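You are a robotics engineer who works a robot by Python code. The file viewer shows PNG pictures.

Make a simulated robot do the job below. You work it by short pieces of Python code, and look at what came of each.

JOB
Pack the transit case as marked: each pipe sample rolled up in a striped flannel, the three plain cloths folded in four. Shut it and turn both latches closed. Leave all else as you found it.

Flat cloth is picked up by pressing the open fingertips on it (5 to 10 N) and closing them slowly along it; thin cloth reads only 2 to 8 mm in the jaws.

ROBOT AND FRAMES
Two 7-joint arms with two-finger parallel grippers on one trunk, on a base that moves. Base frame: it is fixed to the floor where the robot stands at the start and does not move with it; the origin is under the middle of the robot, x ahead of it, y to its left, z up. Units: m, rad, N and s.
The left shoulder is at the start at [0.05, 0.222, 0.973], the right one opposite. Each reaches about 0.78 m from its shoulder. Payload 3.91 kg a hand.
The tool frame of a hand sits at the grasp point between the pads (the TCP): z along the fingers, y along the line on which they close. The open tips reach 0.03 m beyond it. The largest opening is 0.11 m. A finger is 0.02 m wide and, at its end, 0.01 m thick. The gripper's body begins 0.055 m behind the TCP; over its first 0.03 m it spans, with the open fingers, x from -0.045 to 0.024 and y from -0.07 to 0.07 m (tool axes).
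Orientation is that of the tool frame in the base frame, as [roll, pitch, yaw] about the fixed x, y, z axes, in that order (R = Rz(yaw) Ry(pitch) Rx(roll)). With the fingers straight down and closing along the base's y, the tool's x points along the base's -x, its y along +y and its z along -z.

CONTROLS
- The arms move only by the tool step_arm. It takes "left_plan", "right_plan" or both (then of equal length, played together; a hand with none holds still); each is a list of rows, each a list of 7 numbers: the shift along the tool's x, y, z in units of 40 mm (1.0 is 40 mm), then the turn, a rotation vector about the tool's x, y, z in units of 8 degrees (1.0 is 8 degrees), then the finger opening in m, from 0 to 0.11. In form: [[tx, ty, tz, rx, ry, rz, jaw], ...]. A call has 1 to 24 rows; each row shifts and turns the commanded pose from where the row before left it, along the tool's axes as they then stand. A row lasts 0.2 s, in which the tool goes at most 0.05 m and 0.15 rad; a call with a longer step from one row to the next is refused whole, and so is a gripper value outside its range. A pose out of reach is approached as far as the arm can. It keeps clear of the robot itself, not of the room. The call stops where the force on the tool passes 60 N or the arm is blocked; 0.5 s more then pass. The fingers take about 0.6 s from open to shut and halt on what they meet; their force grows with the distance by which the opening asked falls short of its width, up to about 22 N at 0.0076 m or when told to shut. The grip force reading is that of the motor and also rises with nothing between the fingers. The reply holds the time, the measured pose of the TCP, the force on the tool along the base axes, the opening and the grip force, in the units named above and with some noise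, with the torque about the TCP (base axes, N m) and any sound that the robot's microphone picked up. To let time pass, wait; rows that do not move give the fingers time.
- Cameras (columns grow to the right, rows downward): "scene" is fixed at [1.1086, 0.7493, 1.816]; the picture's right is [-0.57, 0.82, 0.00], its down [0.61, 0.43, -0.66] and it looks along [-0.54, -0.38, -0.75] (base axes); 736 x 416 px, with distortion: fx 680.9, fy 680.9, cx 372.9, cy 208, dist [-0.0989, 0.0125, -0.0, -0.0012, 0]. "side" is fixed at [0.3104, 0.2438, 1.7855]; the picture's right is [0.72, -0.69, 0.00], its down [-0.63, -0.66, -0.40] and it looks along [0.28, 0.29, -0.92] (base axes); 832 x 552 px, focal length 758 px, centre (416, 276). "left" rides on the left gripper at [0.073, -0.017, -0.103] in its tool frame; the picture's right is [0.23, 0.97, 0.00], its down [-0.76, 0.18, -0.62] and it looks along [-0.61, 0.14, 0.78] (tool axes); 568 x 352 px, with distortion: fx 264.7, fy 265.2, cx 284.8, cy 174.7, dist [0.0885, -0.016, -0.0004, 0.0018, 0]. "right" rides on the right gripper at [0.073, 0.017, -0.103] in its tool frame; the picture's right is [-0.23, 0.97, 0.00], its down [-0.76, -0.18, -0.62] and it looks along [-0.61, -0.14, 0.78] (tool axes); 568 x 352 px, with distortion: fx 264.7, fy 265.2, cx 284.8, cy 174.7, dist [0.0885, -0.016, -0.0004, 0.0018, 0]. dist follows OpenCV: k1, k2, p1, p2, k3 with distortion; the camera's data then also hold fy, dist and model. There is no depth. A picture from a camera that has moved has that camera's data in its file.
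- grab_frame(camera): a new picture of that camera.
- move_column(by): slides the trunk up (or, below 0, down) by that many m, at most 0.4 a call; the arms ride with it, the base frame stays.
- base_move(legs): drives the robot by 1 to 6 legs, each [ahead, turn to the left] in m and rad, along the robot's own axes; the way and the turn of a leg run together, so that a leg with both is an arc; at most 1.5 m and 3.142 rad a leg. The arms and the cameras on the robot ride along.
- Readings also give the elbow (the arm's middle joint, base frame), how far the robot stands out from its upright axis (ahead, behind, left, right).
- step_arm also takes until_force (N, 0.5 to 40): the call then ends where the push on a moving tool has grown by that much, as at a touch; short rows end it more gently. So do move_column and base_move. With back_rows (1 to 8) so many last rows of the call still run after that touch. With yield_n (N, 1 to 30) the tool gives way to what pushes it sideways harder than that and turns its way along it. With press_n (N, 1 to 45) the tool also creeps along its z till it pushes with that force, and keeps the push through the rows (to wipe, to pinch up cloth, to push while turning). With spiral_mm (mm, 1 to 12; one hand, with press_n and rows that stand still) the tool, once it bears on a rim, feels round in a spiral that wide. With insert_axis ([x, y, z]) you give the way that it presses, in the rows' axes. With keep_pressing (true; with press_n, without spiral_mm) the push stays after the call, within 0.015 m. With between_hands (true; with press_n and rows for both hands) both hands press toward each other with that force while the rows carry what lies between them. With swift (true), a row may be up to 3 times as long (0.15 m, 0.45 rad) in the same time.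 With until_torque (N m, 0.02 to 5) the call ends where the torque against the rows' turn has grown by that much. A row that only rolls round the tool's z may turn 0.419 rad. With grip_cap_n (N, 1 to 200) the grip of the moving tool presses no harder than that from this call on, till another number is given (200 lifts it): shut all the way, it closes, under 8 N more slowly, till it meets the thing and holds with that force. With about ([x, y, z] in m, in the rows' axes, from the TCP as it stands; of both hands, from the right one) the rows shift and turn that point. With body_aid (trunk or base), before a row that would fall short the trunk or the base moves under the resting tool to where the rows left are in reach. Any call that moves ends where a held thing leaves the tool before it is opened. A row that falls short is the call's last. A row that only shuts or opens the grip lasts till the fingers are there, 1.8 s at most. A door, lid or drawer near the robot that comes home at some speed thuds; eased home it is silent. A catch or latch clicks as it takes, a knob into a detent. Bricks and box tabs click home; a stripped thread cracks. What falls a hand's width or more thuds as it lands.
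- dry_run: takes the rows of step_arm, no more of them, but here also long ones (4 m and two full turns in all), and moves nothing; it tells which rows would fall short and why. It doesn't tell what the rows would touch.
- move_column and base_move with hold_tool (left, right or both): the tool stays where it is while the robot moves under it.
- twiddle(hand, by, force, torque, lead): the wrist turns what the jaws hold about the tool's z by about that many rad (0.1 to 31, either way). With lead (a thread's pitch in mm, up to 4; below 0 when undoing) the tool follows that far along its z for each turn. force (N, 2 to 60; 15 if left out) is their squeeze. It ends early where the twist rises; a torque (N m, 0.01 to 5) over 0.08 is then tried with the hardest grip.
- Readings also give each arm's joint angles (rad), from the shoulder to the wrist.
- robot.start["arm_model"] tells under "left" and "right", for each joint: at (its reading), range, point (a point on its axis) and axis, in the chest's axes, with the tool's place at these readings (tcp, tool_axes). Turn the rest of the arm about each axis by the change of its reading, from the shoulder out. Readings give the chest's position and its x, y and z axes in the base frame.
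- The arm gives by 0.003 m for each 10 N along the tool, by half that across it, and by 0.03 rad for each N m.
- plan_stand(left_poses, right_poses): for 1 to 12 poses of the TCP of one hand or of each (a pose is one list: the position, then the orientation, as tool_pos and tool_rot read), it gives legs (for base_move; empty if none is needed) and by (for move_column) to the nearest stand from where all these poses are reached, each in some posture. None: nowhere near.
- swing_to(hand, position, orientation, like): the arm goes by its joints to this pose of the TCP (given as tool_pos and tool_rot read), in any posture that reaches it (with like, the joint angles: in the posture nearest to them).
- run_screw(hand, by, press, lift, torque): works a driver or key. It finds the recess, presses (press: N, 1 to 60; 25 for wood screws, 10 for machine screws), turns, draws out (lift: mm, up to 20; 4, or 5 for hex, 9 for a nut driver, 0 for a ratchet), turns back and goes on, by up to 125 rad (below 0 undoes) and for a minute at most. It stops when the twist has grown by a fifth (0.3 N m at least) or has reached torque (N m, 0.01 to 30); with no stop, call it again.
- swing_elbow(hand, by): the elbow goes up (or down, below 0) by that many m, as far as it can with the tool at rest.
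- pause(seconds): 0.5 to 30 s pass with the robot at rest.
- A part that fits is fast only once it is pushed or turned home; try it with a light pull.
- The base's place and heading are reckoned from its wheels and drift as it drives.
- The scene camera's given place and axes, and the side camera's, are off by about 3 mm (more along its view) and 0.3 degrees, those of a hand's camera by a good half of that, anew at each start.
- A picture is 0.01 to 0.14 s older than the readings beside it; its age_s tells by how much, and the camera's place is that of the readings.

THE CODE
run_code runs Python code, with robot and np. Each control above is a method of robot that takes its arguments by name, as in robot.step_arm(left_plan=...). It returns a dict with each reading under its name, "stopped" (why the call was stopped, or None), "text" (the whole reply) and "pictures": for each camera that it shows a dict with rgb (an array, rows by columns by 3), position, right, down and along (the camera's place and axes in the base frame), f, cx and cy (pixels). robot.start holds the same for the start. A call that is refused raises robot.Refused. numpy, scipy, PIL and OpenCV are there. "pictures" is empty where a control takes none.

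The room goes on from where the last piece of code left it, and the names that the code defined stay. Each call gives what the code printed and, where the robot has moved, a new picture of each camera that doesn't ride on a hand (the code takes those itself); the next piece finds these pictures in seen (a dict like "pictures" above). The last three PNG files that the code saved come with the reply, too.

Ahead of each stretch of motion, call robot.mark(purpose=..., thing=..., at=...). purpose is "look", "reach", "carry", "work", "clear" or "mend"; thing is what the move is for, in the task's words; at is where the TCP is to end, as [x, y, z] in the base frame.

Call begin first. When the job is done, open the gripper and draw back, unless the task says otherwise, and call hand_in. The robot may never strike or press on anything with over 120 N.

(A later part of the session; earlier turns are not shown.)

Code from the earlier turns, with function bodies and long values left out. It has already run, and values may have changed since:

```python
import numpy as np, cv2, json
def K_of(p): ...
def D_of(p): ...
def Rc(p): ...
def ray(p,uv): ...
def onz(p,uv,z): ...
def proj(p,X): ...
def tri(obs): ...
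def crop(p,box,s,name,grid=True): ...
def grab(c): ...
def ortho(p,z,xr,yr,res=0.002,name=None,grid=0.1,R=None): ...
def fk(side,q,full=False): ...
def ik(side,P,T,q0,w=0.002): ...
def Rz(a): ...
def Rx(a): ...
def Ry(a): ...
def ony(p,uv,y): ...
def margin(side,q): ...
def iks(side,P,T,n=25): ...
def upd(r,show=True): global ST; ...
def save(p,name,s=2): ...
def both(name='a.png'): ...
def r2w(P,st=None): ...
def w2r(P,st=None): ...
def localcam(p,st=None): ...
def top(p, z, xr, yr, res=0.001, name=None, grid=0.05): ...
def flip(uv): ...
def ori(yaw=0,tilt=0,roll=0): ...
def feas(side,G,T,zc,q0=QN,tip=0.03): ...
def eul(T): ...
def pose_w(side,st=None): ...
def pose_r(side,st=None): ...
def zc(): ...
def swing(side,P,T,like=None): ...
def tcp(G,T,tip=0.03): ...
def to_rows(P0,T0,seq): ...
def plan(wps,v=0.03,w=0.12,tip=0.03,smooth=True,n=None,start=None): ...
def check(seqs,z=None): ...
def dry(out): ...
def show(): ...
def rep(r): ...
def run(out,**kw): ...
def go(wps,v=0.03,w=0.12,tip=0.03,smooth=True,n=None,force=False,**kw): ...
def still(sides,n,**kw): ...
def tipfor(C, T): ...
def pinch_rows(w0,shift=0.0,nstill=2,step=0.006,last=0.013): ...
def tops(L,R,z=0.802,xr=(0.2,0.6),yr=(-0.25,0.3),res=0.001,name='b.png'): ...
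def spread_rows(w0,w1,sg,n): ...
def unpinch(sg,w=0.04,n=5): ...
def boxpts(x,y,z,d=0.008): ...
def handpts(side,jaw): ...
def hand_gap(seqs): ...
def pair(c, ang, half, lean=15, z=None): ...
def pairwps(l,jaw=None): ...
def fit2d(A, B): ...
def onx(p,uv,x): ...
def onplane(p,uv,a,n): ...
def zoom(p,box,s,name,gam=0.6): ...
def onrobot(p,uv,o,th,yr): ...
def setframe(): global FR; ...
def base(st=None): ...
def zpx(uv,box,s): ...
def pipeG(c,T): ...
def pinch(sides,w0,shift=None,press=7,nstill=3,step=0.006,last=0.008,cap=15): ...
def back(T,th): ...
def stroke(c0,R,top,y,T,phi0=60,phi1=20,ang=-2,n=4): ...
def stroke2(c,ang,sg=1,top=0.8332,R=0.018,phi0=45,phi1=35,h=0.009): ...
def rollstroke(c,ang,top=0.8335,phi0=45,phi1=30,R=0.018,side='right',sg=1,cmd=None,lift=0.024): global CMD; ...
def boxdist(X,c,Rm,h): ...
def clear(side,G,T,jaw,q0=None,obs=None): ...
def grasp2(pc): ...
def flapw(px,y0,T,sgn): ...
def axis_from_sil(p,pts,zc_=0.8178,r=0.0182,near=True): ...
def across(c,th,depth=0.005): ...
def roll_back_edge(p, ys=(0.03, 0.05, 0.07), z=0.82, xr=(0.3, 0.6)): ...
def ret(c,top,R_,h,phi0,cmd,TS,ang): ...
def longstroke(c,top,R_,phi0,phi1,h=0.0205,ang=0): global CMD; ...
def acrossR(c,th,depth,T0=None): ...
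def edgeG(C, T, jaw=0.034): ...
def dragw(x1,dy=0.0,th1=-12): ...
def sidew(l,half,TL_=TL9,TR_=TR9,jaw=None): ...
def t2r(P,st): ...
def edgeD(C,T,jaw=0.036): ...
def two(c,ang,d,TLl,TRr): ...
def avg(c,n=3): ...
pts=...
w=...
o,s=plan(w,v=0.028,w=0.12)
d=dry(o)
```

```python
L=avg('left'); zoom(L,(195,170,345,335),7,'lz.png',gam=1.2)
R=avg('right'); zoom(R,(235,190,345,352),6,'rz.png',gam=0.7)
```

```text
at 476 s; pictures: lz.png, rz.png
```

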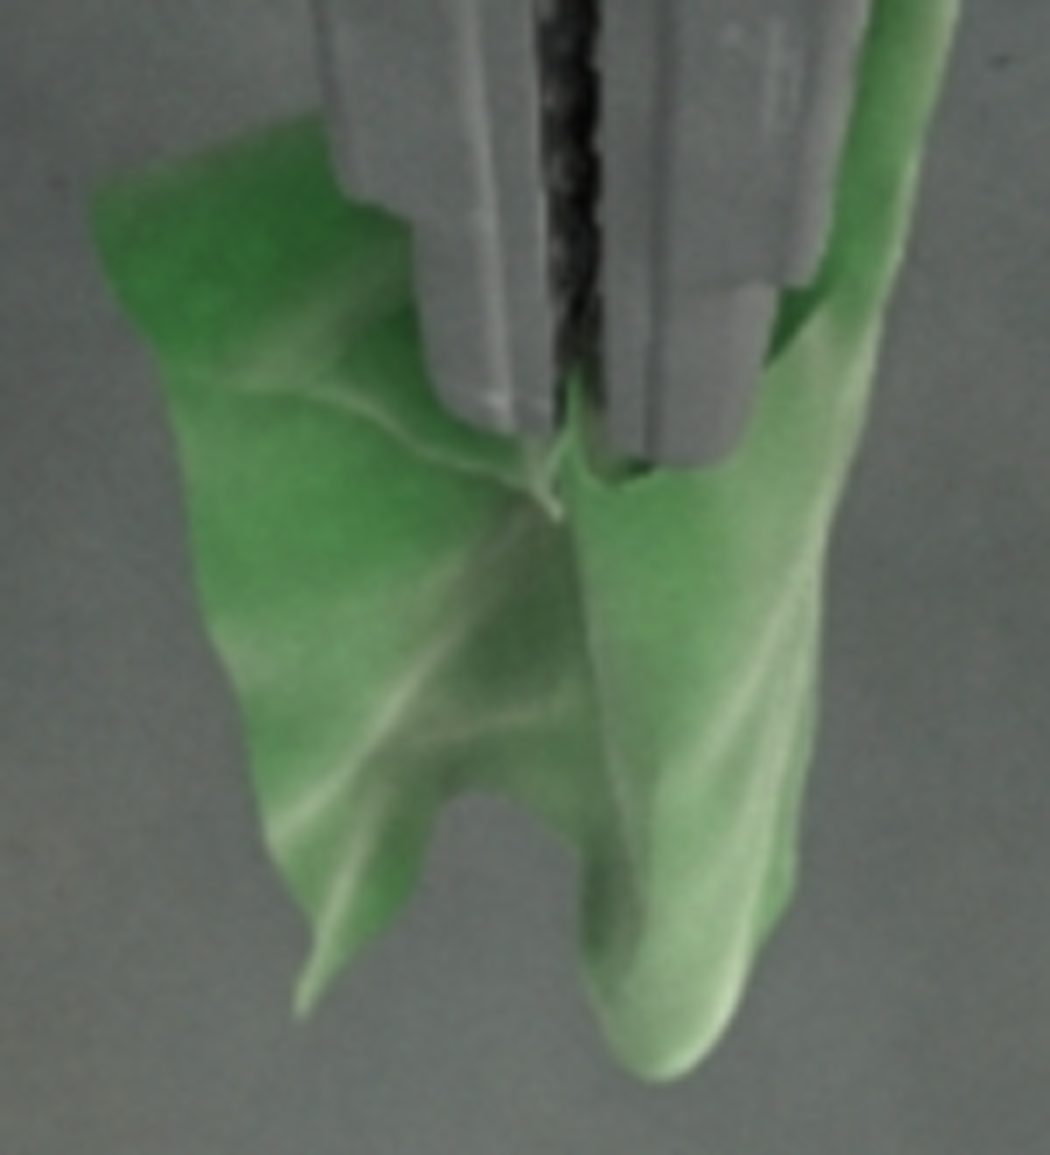

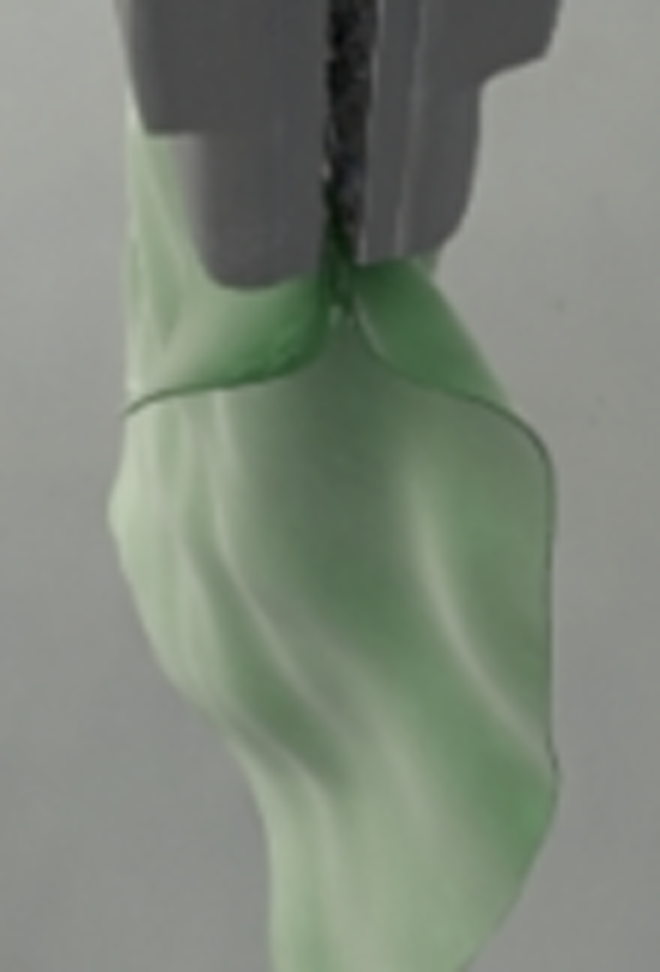

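```python
w={'left':[([0.60,0.125,1.10],back(ori(-45,8,0),-10))],
   'right':[([0.60,-0.046,1.10],back(ori(100,10),-16))]}
o,s=plan(w,v=0.028,w=0.12); print(check(s),hand_gap(s)); d=dry(o); print(d)
if 'every row' in d:
    r=run(o)
    L,R=both('now.png'); L=avg('left'); zoom(L,(185,170,385,352),5,'lz.png',gam=1.2)
```

```text
{'left': (np.float64(0.0), np.float64(0.26), array([ 1.57,  0.42, -1.24,  1.21,  1.33, -1.61, -0.04])), 'right': (np.float64(0.0), np.float64(0.62), array([ 1.82,  0.26, -1.7 ,  1.08,  1.75, -1.33, -0.95]))} [0.082 0.08  0.077 0.074 0.068 0.062]
every row is in reach
t 477.6 stopped None zc 1.221 ["left joints allow a turn about the tool's z of: [2.967, -3.142]", "right joints allow a turn about the tool's z of: [4.014, -1.92]"]
   left tip [0.6002 0.1255 1.0996] z-axis [ 0.27 -0.09 -0.96] y-axis [0.7  0.71 0.12] F [-1.8 -0.6 -1.8] jaw 0.0022 14.0 q [ 1.57  0.41 -1.25  1.2   1.34 -1.61 -0.04]
   right tip [ 0.5995 -0.0455  1.1001] z-axis [ 0.24  0.16 -0.96] y-axis [-0.95 -0.18 -0.27] F [ 0.5 -3.8 -1.4] jaw 0.0021 13.4 q [ 1.82  0.25 -1.7   1.08  1.74 -1.34 -0.95]
at 479 s; pictures: scene, side, now.png, lz.png
```

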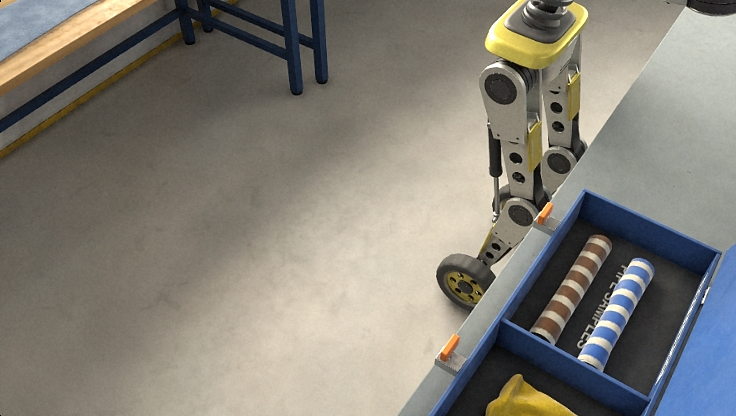

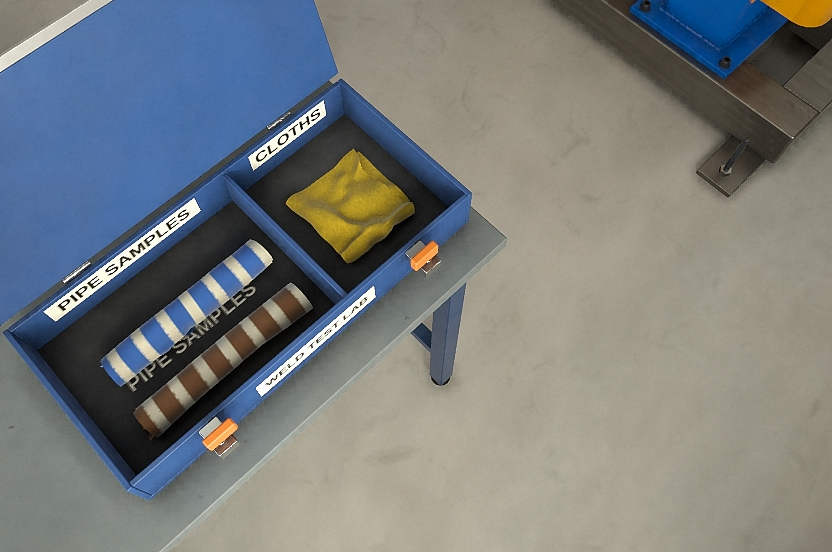

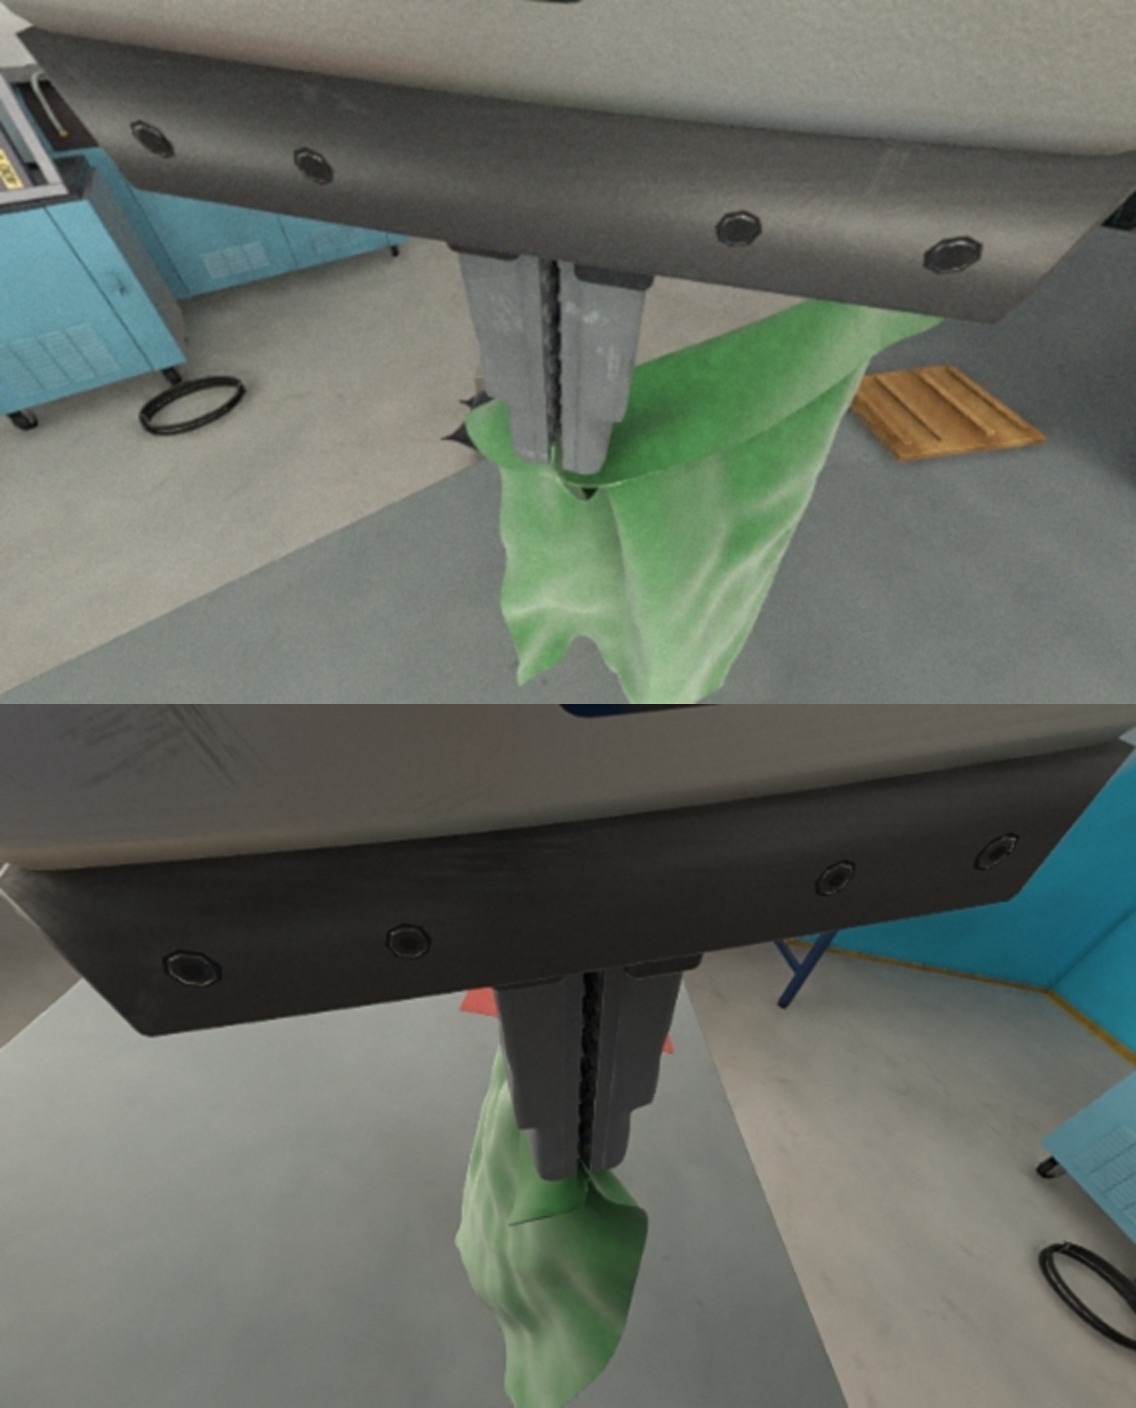

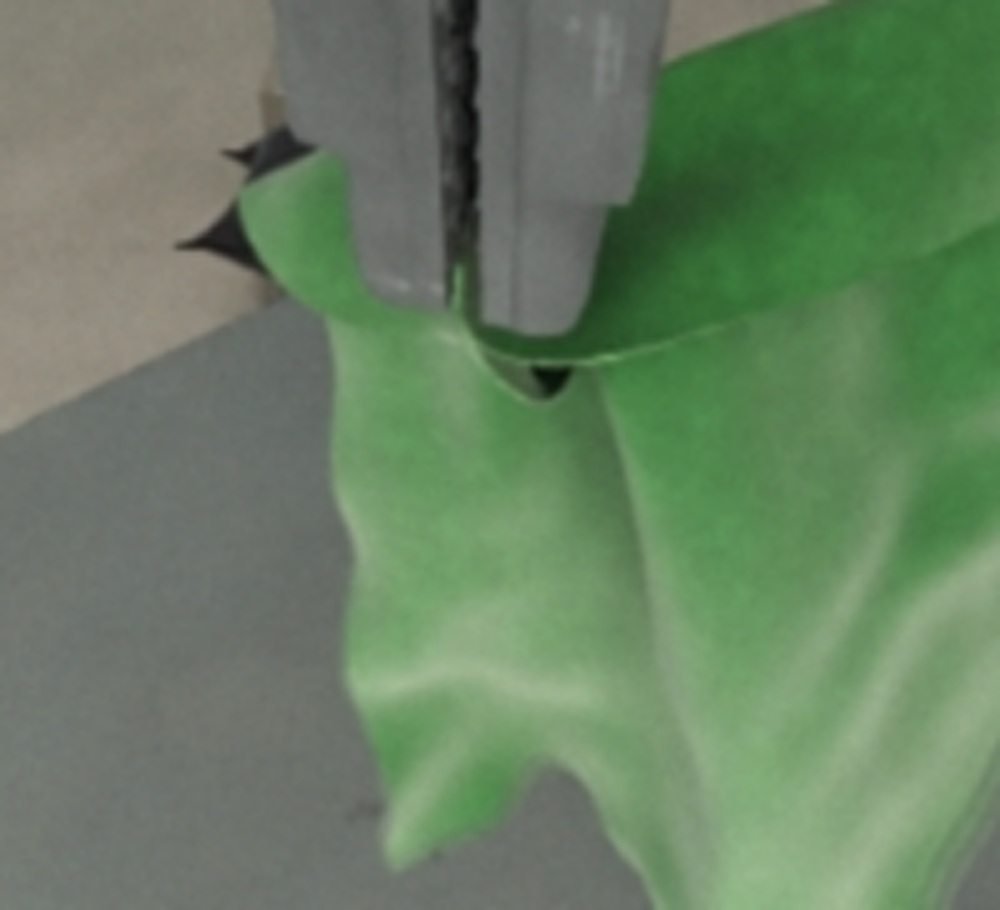

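```python
w={'left':[([0.53,0.11,1.07],ori(-70,25)),([0.46,0.055,1.03],ori(-90,50))],
   'right':[([0.53,-0.04,1.135],back(ori(98,14),-10)),([0.46,-0.03,1.17],back(ori(95,18),-5))]}
o,s=plan(w,v=0.028,w=0.12); print(check(s),hand_gap(s)); d=dry(o); print(d)
if 'every row' in d:
    robot.mark(purpose='mend',thing='green cloth corner',at=r2w([0.46,0.16,0.97]).tolist())
    o['left']+=[[0,0,0,0,0,0,0.03]]; o['right']+=[[0,0,0,0,0,0,0.0]]
    r=run(o)
    r=go({'left':[([0.46,0.10,1.02],ori(-90,50),0.06),([0.46,0.14,0.96],ori(-90,50),0.07)]},v=0.028)
    L,R=both('now.png')
```

```text
{'left': (np.float64(0.0), np.float64(0.43), array([ 1.02,  0.75, -0.97,  1.72,  1.81, -1.18, -0.82])), 'right': (np.float64(0.0), np.float64(0.56), array([ 1.95,  0.48, -1.57,  1.55,  1.99, -1.45, -0.56]))} [0.075 0.089 0.101 0.111 0.121 0.129 0.127 0.126 0.123]
every row is in reach
t 483.5 stopped None zc 1.221 ["left joints allow a turn about the tool's z of: [2.094, -4.363]", "right joints allow a turn about the tool's z of: [4.014, -2.443]"]
   left tip [0.46   0.0553 1.03  ] z-axis [-0.   -0.77 -0.64] y-axis [ 1.  0. -0.] F [ 1.5 -1.6  0.1] jaw 0.0302 0.1 q [ 1.02  0.76 -0.98  1.72  1.82 -1.17 -0.82]
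   right tip [ 0.4604 -0.0316  1.1705] z-axis [ 0.05  0.31 -0.95] y-axis [-0.99 -0.09 -0.08] F [ 0.6 -3.1 -2. ] jaw 0.0019 13.2 q [ 1.94  0.48 -1.56  1.55  1.99 -1.45 -0.56]
t 485.1 stopped None zc 1.221 ["left joints allow a turn about the tool's z of: [1.745, -4.363]"]
   left tip [0.4593 0.1397 0.9596] z-axis [ 0.   -0.77 -0.64] y-axis [ 1.  0. -0.] F [ 0.1 -3.8  0.2] jaw 0.0702 0.1 q [ 0.84  0.9  -0.94  1.61  1.93 -1.18 -1.17]
   right tip [ 0.4602 -0.0311  1.17  ] z-axis [ 0.05  0.31 -0.95] y-axis [-0.99 -0.09 -0.08] F [ 1.8 -3.1 -1.4] jaw 0.0019 12.9 q [ 1.94  0.48 -1.56  1.55  1.99 -1.45 -0.56]
at 485 s; pictures: scene, side, now.png
```

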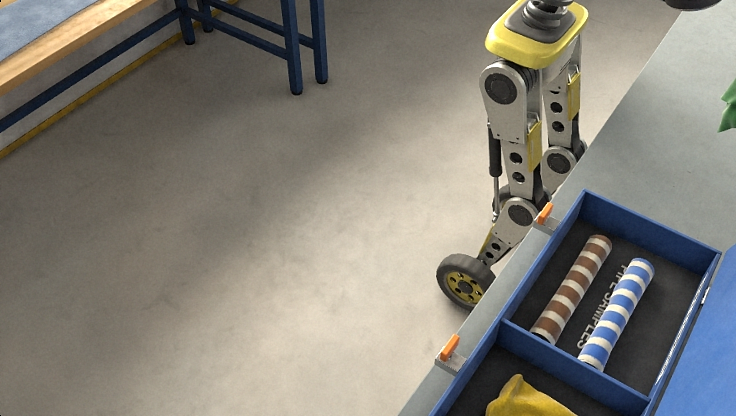

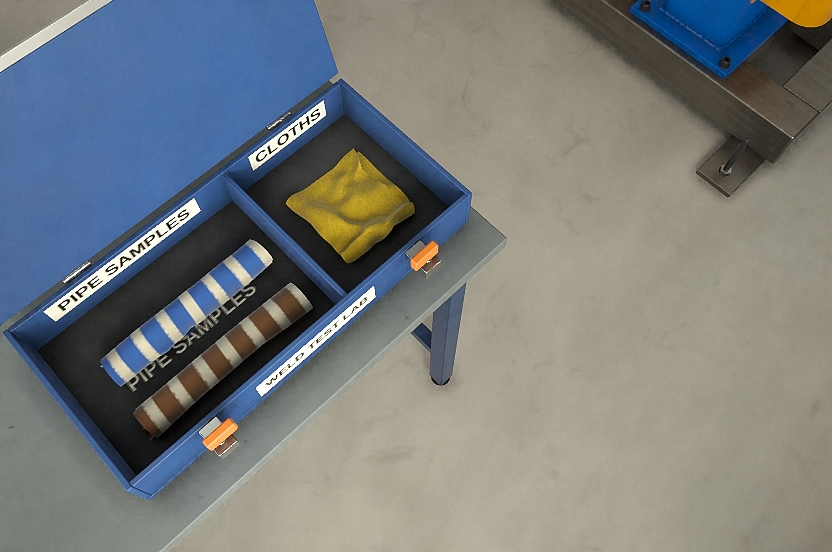

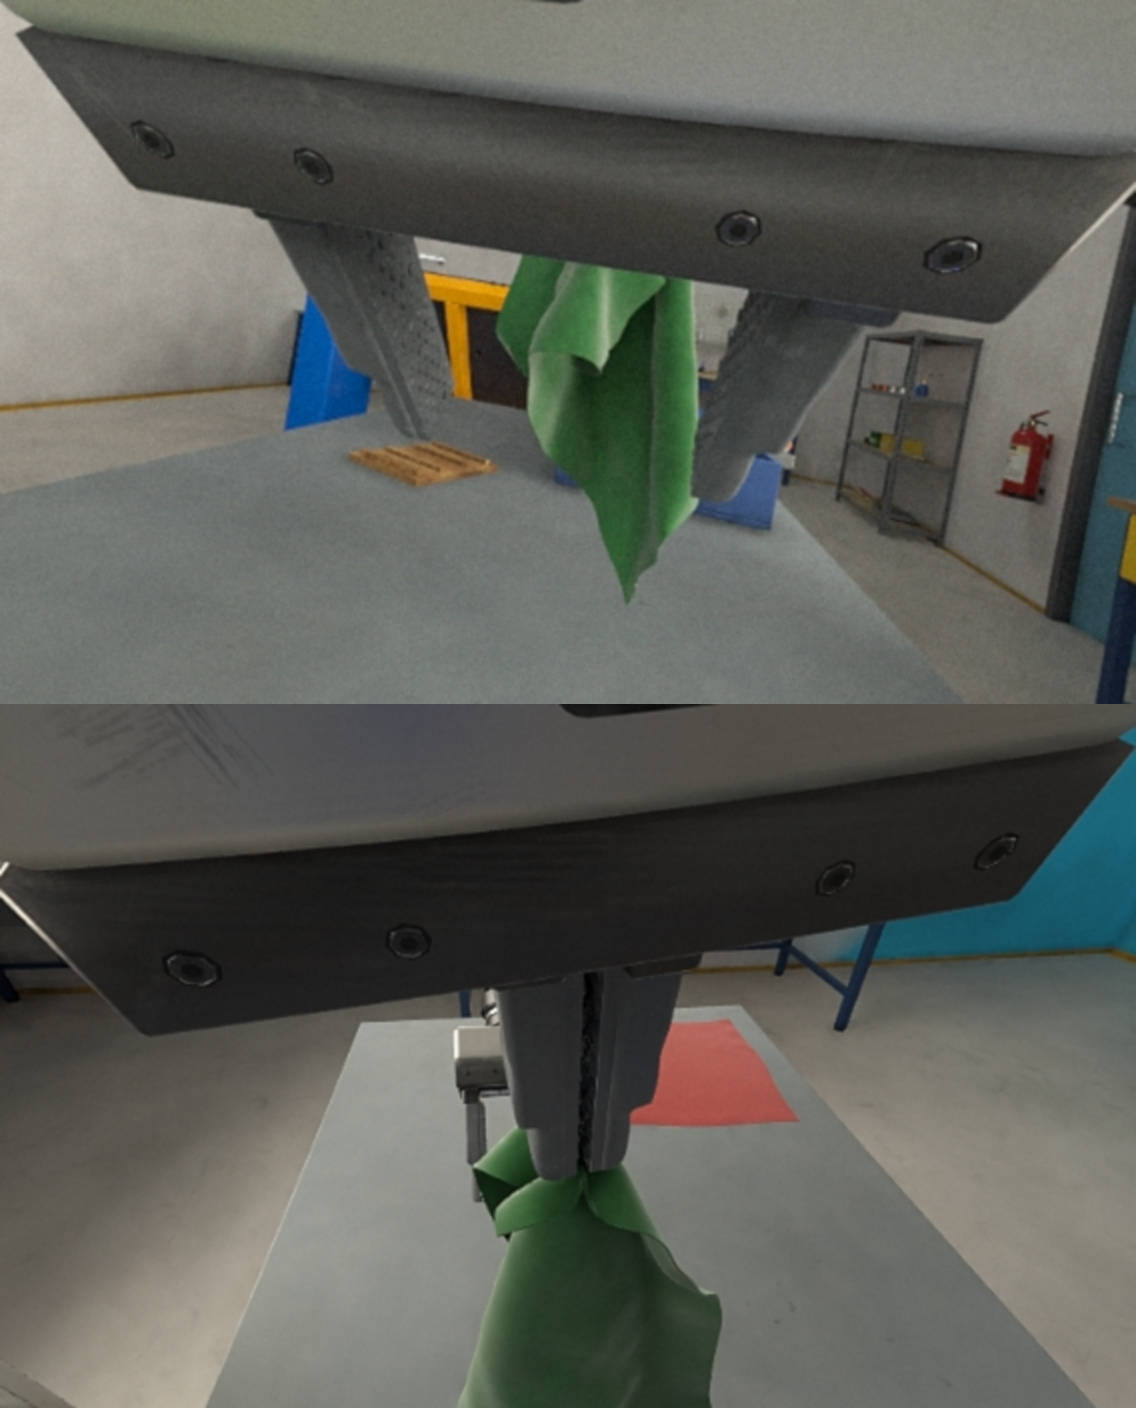

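```python
L=avg('left'); zoom(L,(235,115,365,310),6,'lz.png',gam=0.7)
R=avg('right'); zoom(R,(215,160,375,352),6,'rz.png',gam=0.6)
S=grab('scene'); crop(S,(690,50,736,150),10,'sz.png')
L1=localcam(L)
```

```text
at 489 s; pictures: lz.png, rz.png, sz.png
```

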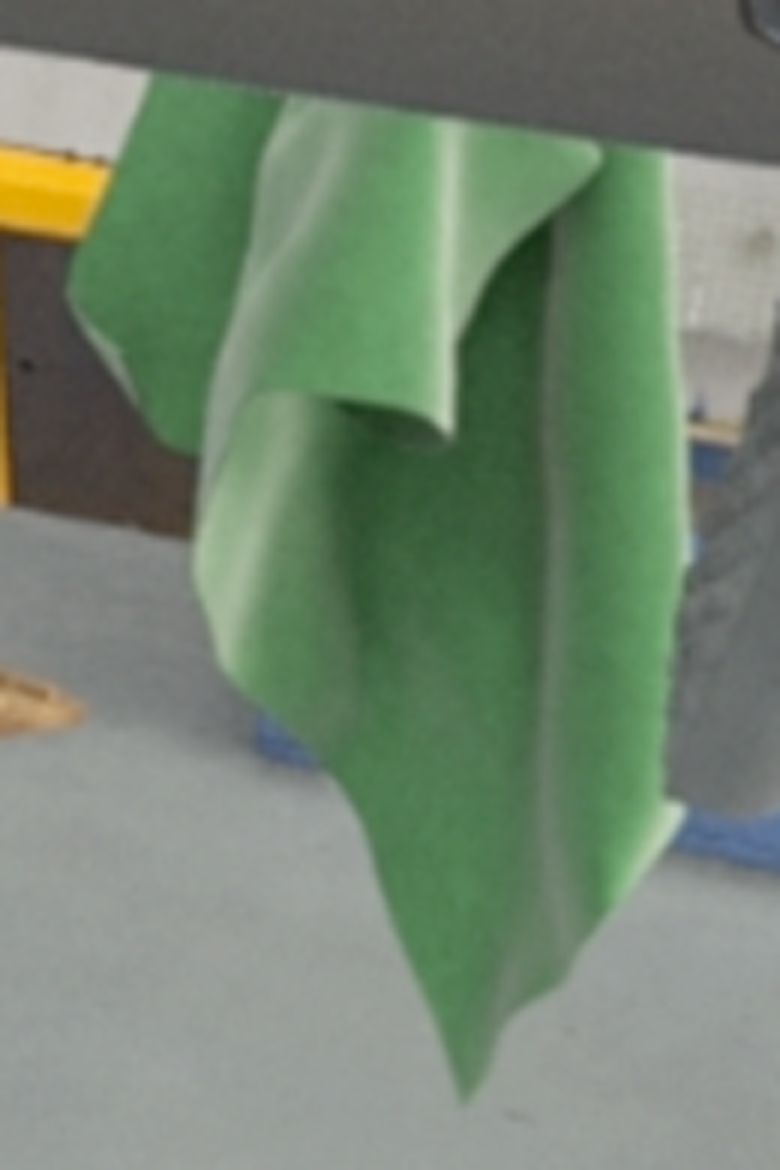

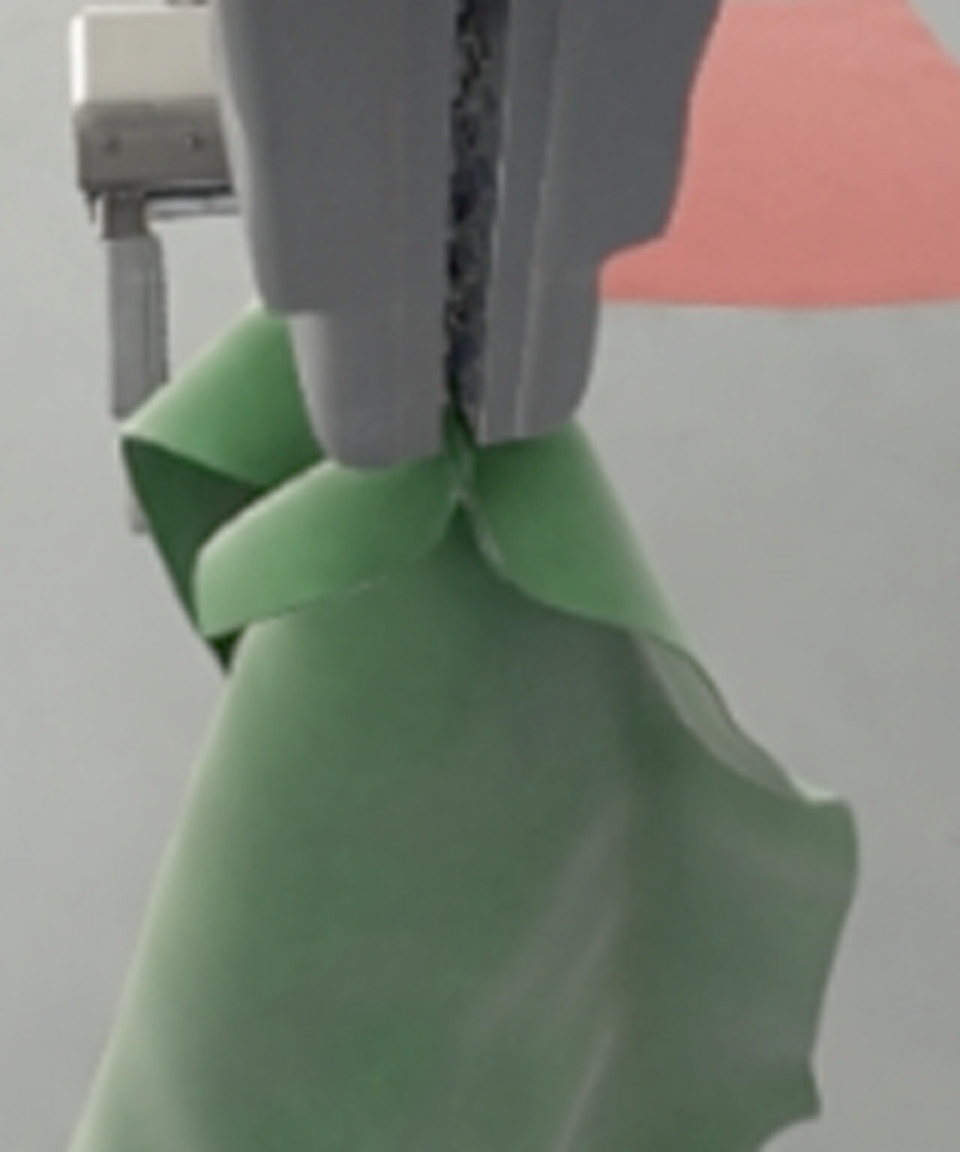

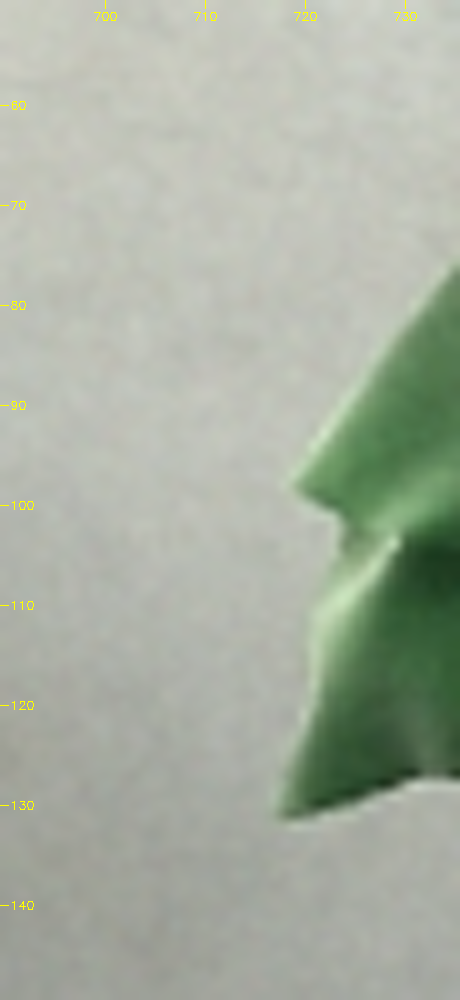

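```python
bx=(235,115,365,310); o_=np.array(L1['position']); print(o_)
pts1={'p':(450,440),'q':(600,155),'h':(270,395),'h2':(198,550),'C':(467,1103),'D':(68,290)}
for nm,uv in pts1.items():
    d=ray(L1,zpx(uv,bx,6))[0]; print(nm,[(o_+d*(y-o_[1])/d[1]).round(3).tolist() for y in (0.06,0.03,0.0,-0.04)])
R1=localcam(R); bxr=(215,160,375,352); o2_=np.array(R1['position'])
for nm,uv in {'a':(122,437),'b':(228,672),'c':(265,490),'A':(205,638)}.items():
    d=ray(R1,zpx(uv,bxr,6))[0]; print(nm,[(o2_+d*(z-o2_[2])/d[2]).round(3).tolist() for z in (1.1,1.03,0.98,0.94)])
```

```text
[0.4415 0.288  0.9898]
p [[0.449, 0.06, 0.977], [0.451, 0.03, 0.975], [0.452, 0.0, 0.973], [0.453, -0.04, 0.971]]
q [[0.436, 0.06, 1.02], [0.435, 0.03, 1.024], [0.435, 0.0, 1.028], [0.434, -0.04, 1.033]]
h [[0.476, 0.06, 0.978], [0.481, 0.03, 0.977], [0.485, 0.0, 0.975], [0.491, -0.04, 0.973]]
h2 [[0.483, 0.06, 0.954], [0.488, 0.03, 0.949], [0.494, 0.0, 0.945], [0.501, -0.04, 0.938]]
C [[0.431, 0.06, 0.886], [0.43, 0.03, 0.872], [0.428, 0.0, 0.858], [0.426, -0.04, 0.84]]
D [[0.509, 0.06, 0.988], [0.518, 0.03, 0.988], [0.526, 0.0, 0.988], [0.538, -0.04, 0.987]]
a [[0.427, 0.032, 1.1], [0.42, 0.103, 1.03], [0.415, 0.153, 0.98], [0.412, 0.194, 0.94]]
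b [[0.441, -0.011, 1.1], [0.44, 0.043, 1.03], [0.44, 0.081, 0.98], [0.439, 0.112, 0.94]]
c [[0.448, 0.019, 1.1], [0.449, 0.085, 1.03], [0.45, 0.131, 0.98], [0.451, 0.169, 0.94]]
A [[0.439, -0.005, 1.1], [0.436, 0.051, 1.03], [0.435, 0.09, 0.98], [0.434, 0.122, 0.94]]
at 489 s; pictures: none, as the robot has not moved
```

```python
w={'left':[([0.48,0.15,0.99],ori(-70,58),0.06),([0.515,0.115,1.02],ori(-45,66),0.06)],
   'right':[([0.51,-0.03,1.17],ori(73,18)),([0.55,-0.03,1.17],ori(50,18))]}
o,s=plan(w,v=0.02,w=0.08); print(check(s),hand_gap(s)); d=dry(o); print(d)
if 'every row' in d:
    r=run(o)
    L,R=both('now.png')
```

```text
{'left': (np.float64(0.0), np.float64(0.48), array([ 0.62,  0.96, -0.81,  2.03,  1.01, -0.56,  0.09])), 'right': (np.float64(0.0), np.float64(0.56), array([ 1.98,  0.31, -1.69,  1.22,  1.92, -1.39,  0.04]))} [0.234 0.236 0.236 0.236 0.234 0.23  0.222 0.214 0.204 0.193 0.182]
every row is in reach
t 492.0 stopped None zc 1.22 ["left joints allow a turn about the tool's z of: [5.585, -3.665]", "right joints allow a turn about the tool's z of: [3.316, -2.967]"]
   left tip [0.5151 0.1141 1.0208] z-axis [ 0.65 -0.64 -0.41] y-axis [0.71 0.71 0.  ] F [-0.8 -2.1 -1.5] jaw 0.0603 0.0 q [ 0.7   1.   -0.92  2.03  0.98 -0.52  0.17]
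   right tip [ 0.5503 -0.0297  1.1697] z-axis [ 0.2   0.24 -0.95] y-axis [-0.77  0.64  0.  ] F [ 0.1 -2.3 -2.8] jaw 0.0019 13.2 q [ 1.98  0.31 -1.71  1.22  1.93 -1.38  0.04]
at 492 s; pictures: scene, side, now.png
```

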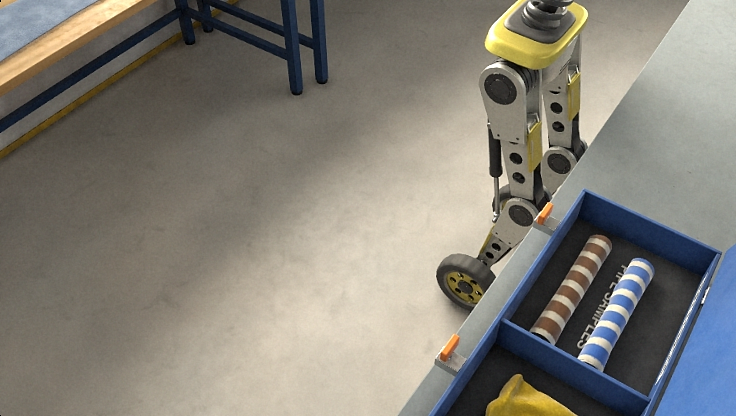

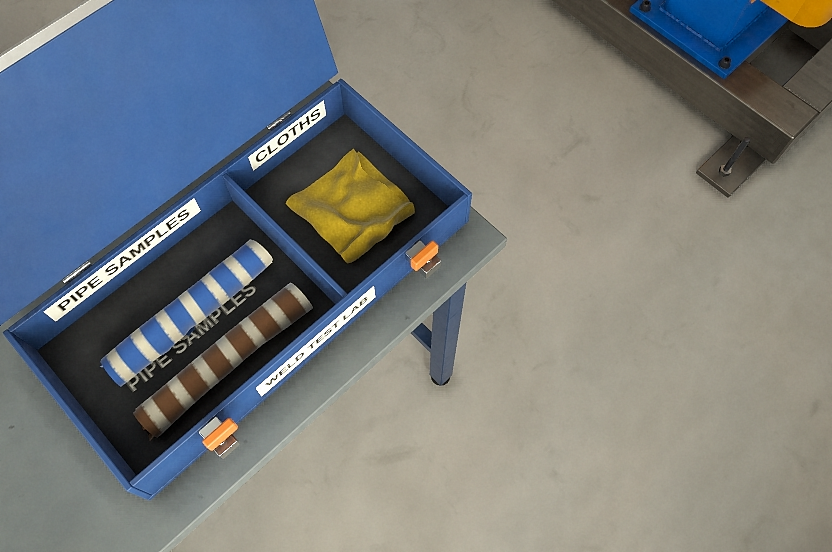

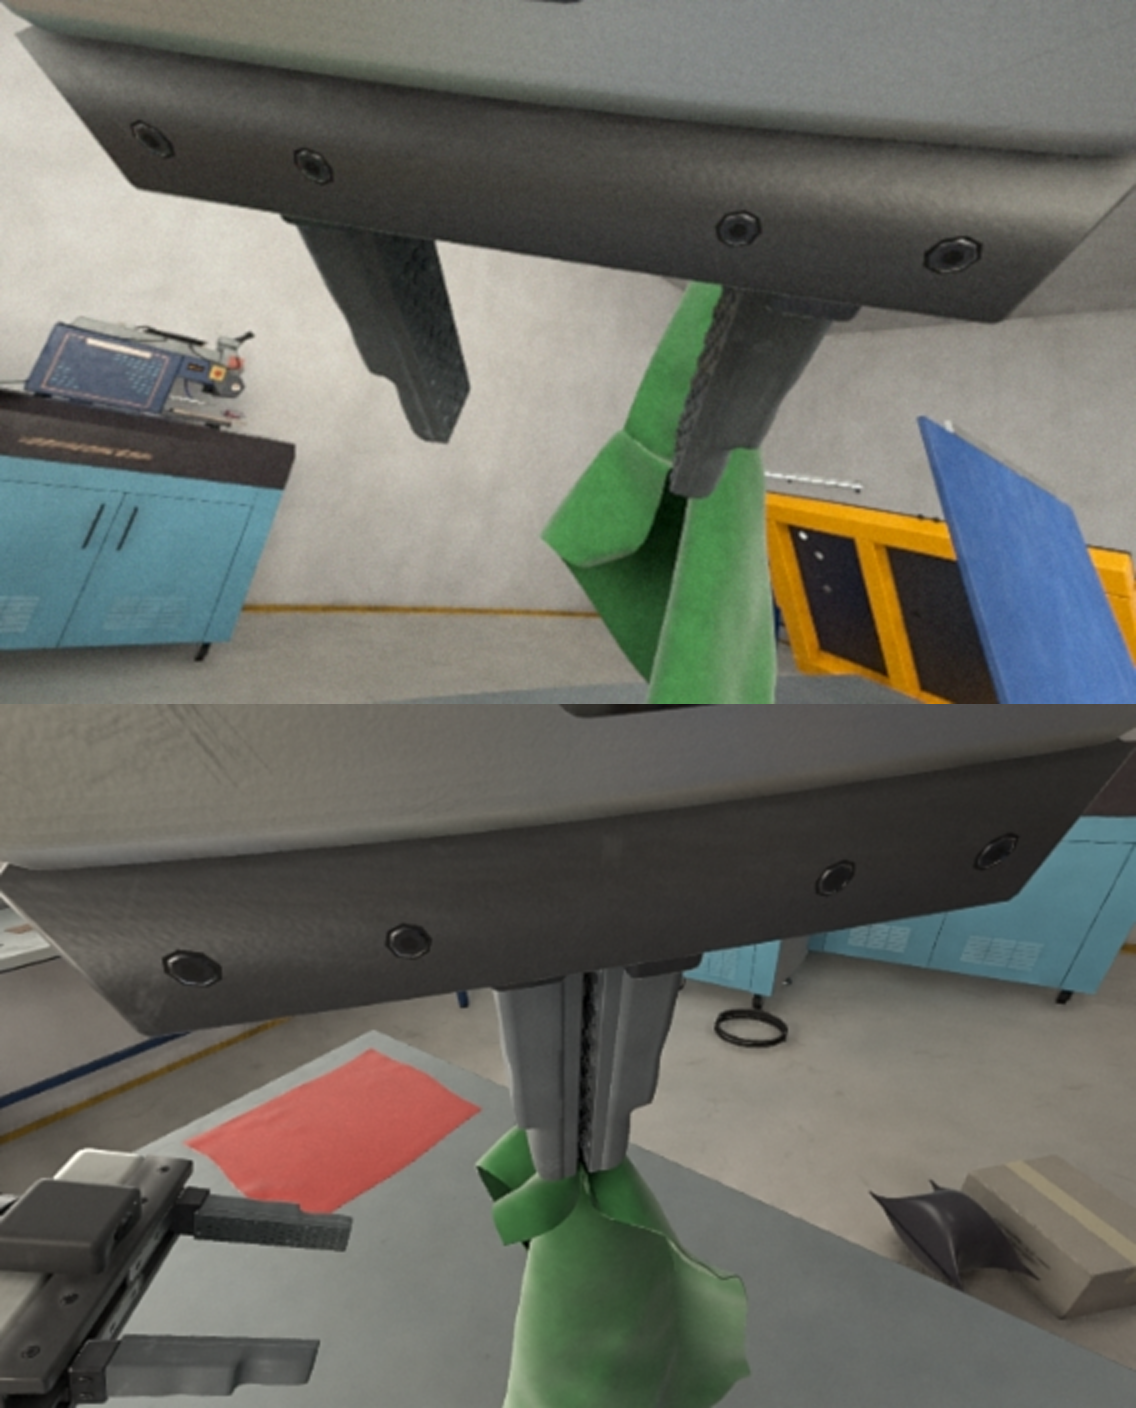

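```python
L=avg('left',4); zoom(L,(260,170,400,352),6,'lz.png',gam=0.55)
R=avg('right'); zoom(R,(225,190,305,290),10,'rz.png',gam=0.5)
L2=localcam(L); R2=localcam(R)
```

```text
at 495 s; pictures: lz.png, rz.png
```

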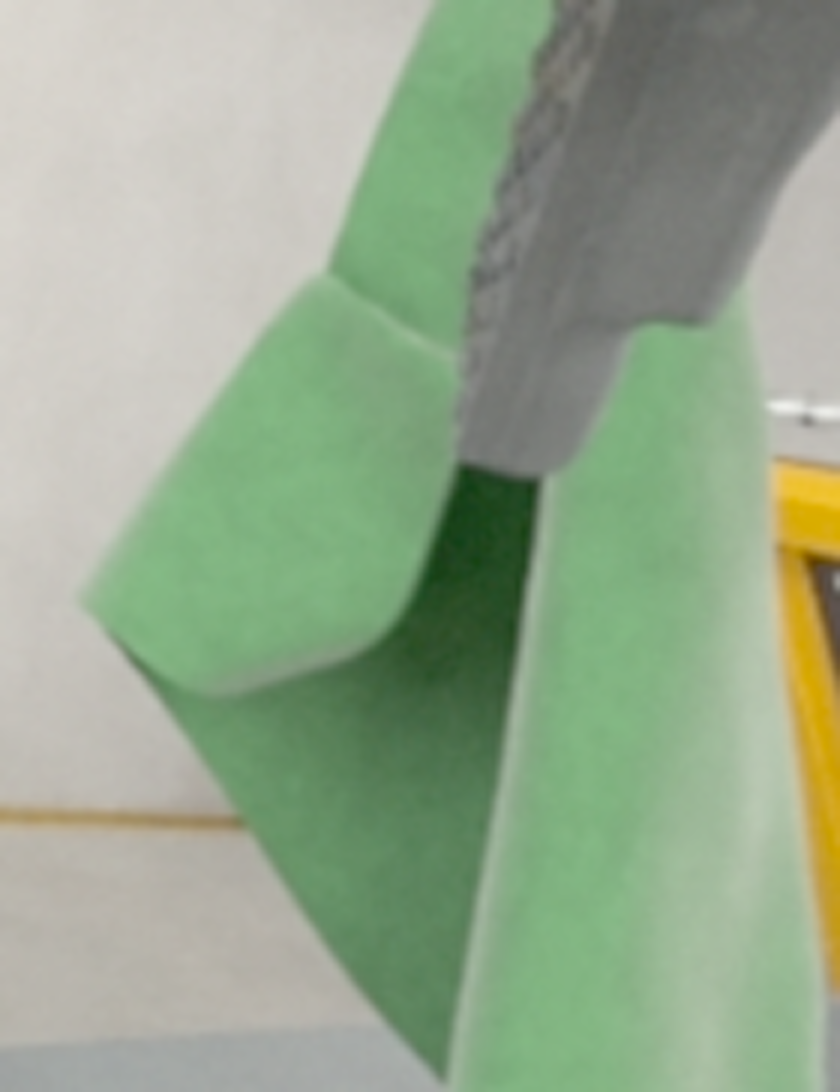

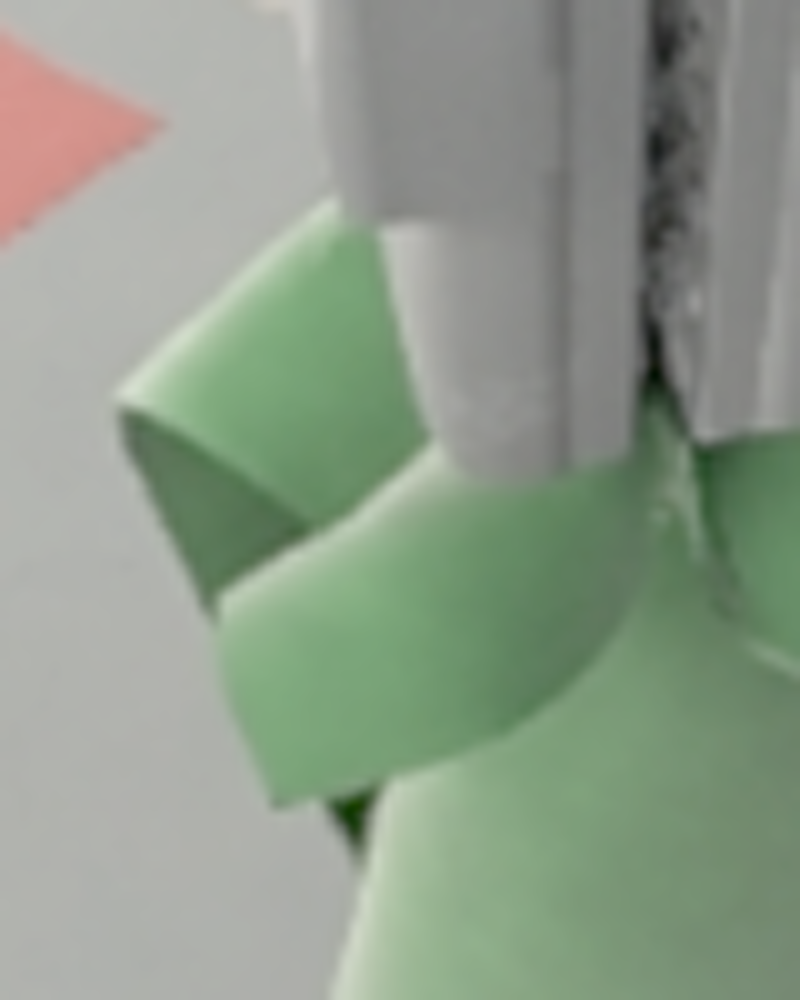

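```python
def movecam(p,c0,c1,ang):
    q=dict(p); Rr=Rz(np.radians(ang)); q['position']=Rr@(np.array(p['position'])-c0)+c1
    for k in('right','down','along'): q[k]=Rr@np.array(p[k])
    return q
L1m=movecam(L1,np.array([0.4602,-0.0311,1.17]),np.array([0.5503,-0.0297,1.1697]),-45)
b1=(235,115,365,310); b2=(260,170,400,352); b3=(225,190,305,290)
P1={'p':(450,440),'q':(600,155),'h':(270,395),'h2':(198,550),'m':(460,340)}
P2={'top':(325,270),'p':(85,600),'b':(210,695),'r':(390,635),'k':(460,355),'low':(445,1080)}
P3={'a':(120,405),'b':(360,865)}
def best(A,ba,sa,PA,B,bb,sb,PB):
    for n,uv in PA.items():
        res=[]
        for m,uw in PB.items():
            X,e=tri([(A,zpx(uv,ba,sa)),(B,zpx(uw,bb,sb))]); res.append((round(float(np.abs(e).max()),1),m,X.round(3).tolist()))
        print(n,sorted(res)[:3])
best(L1m,b1,6,P1,L2,b2,6,P2); print(); best(R2,b3,10,P3,L2,b2,6,P2); print(); best(R2,b3,10,P3,L1m,b1,6,P1)
```

```text
p [(0.7, 'b', [0.589, 0.023, 0.974]), (3.8, 'p', [0.605, 0.039, 0.979]), (8.3, 'r', [0.572, 0.004, 0.981])]
q [(2.4, 'k', [0.558, 0.014, 1.029]), (8.5, 'top', [0.573, 0.03, 1.032]), (21.0, 'p', [0.594, 0.051, 1.002])]
h [(1.3, 'p', [0.626, 0.022, 0.979]), (3.6, 'b', [0.611, 0.003, 0.973]), (5.1, 'r', [0.594, -0.021, 0.98])]
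h2 [(9.6, 'b', [0.618, -0.002, 0.959]), (12.9, 'low', [0.585, -0.042, 0.931]), (14.7, 'p', [0.632, 0.019, 0.967])]
m [(1.6, 'r', [0.573, 0.004, 0.989]), (4.5, 'p', [0.605, 0.039, 0.987]), (9.9, 'b', [0.59, 0.023, 0.982])]

a [(25.4, 'top', [0.577, 0.053, 1.057]), (37.6, 'k', [0.566, 0.044, 1.056]), (38.6, 'p', [0.593, 0.081, 1.013])]
b [(1.2, 'top', [0.577, 0.029, 1.041]), (6.3, 'p', [0.597, 0.053, 0.989]), (14.3, 'k', [0.567, 0.019, 1.039])]

a [(26.1, 'q', [0.633, 0.106, 1.015]), (42.9, 'm', [0.653, 0.122, 0.993]), (46.3, 'p', [0.658, 0.129, 0.985])]
b [(0.3, 'q', [0.587, 0.041, 1.022]), (9.9, 'm', [0.607, 0.053, 0.991]), (10.0, 'p', [0.613, 0.06, 0.978])]
at 495 s; pictures: none, as the robot has not moved
```

```python
c=np.array([0.5503,-0.0297,0]); c1=np.array([0.565,0.0,0])
def tr(X): return Rz(np.radians(-30))@(np.array(X)-c)+c1
FL={k:tr(v) for k,v in {'q':[0.558,0.014,1.029],'m':[0.573,0.004,0.989],'p':[0.589,0.023,0.974],'h':[0.626,0.022,0.979]}.items()}
print({k:v.round(3) for k,v in FL.items()})
TLg=ori(-28,68); tgt=FL['m']*0.5+FL['p']*0.5; tgt[2]=1.005
pre=tgt-0.065*np.array([np.cos(np.radians(-28)),np.sin(np.radians(-28)),0])+[0,0,0.012]; print(pre)
w={'left':[(pre,TLg,0.04)],'right':[([0.565,0.0,1.17],ori(20,18))]}
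o,s=plan(w,v=0.02,w=0.07); print(check(s),hand_gap(s)); d=dry(o); print(d)
if 'every row' in d:
    r=run(o)
    L,R=both('now.png')
```

```text
{'q': array([0.594, 0.034, 1.029]), 'm': array([0.602, 0.018, 0.989]), 'p': array([0.625, 0.026, 0.974]), 'h': array([0.656, 0.007, 0.979])}
[0.5558 0.0526 1.017 ]
{'left': (np.float64(0.0), np.float64(0.48), array([ 0.59,  0.55, -0.8 ,  1.98,  0.26, -0.88,  0.59])), 'right': (np.float64(0.0), np.float64(0.54), array([ 2.04,  0.14, -1.81,  1.12,  1.88, -1.38,  0.6 ]))} [0.172 0.162 0.151 0.141 0.132 0.123 0.116 0.109]
every row is in reach
t 498.3 stopped None zc 1.22 ["left joints allow a turn about the tool's z of: [5.411, -1.92]", "right joints allow a turn about the tool's z of: [2.443, -3.491]"]
   left tip [0.5557 0.0527 1.0165] z-axis [ 0.82 -0.44 -0.37] y-axis [0.47 0.88 0.  ] F [-2.6 -0.8  0. ] jaw 0.0394 0.0 q [ 0.58  0.55 -0.8   1.98  0.26 -0.87  0.58]
   right tip [0.5647 0.0004 1.1706] z-axis [ 0.29  0.11 -0.95] y-axis [-0.35  0.94  0.  ] F [ 2.  -3.5 -3.2] jaw 0.0019 13.1 q [ 2.04  0.14 -1.8   1.11  1.88 -1.38  0.59]
at 498 s; pictures: scene, side, now.png
```

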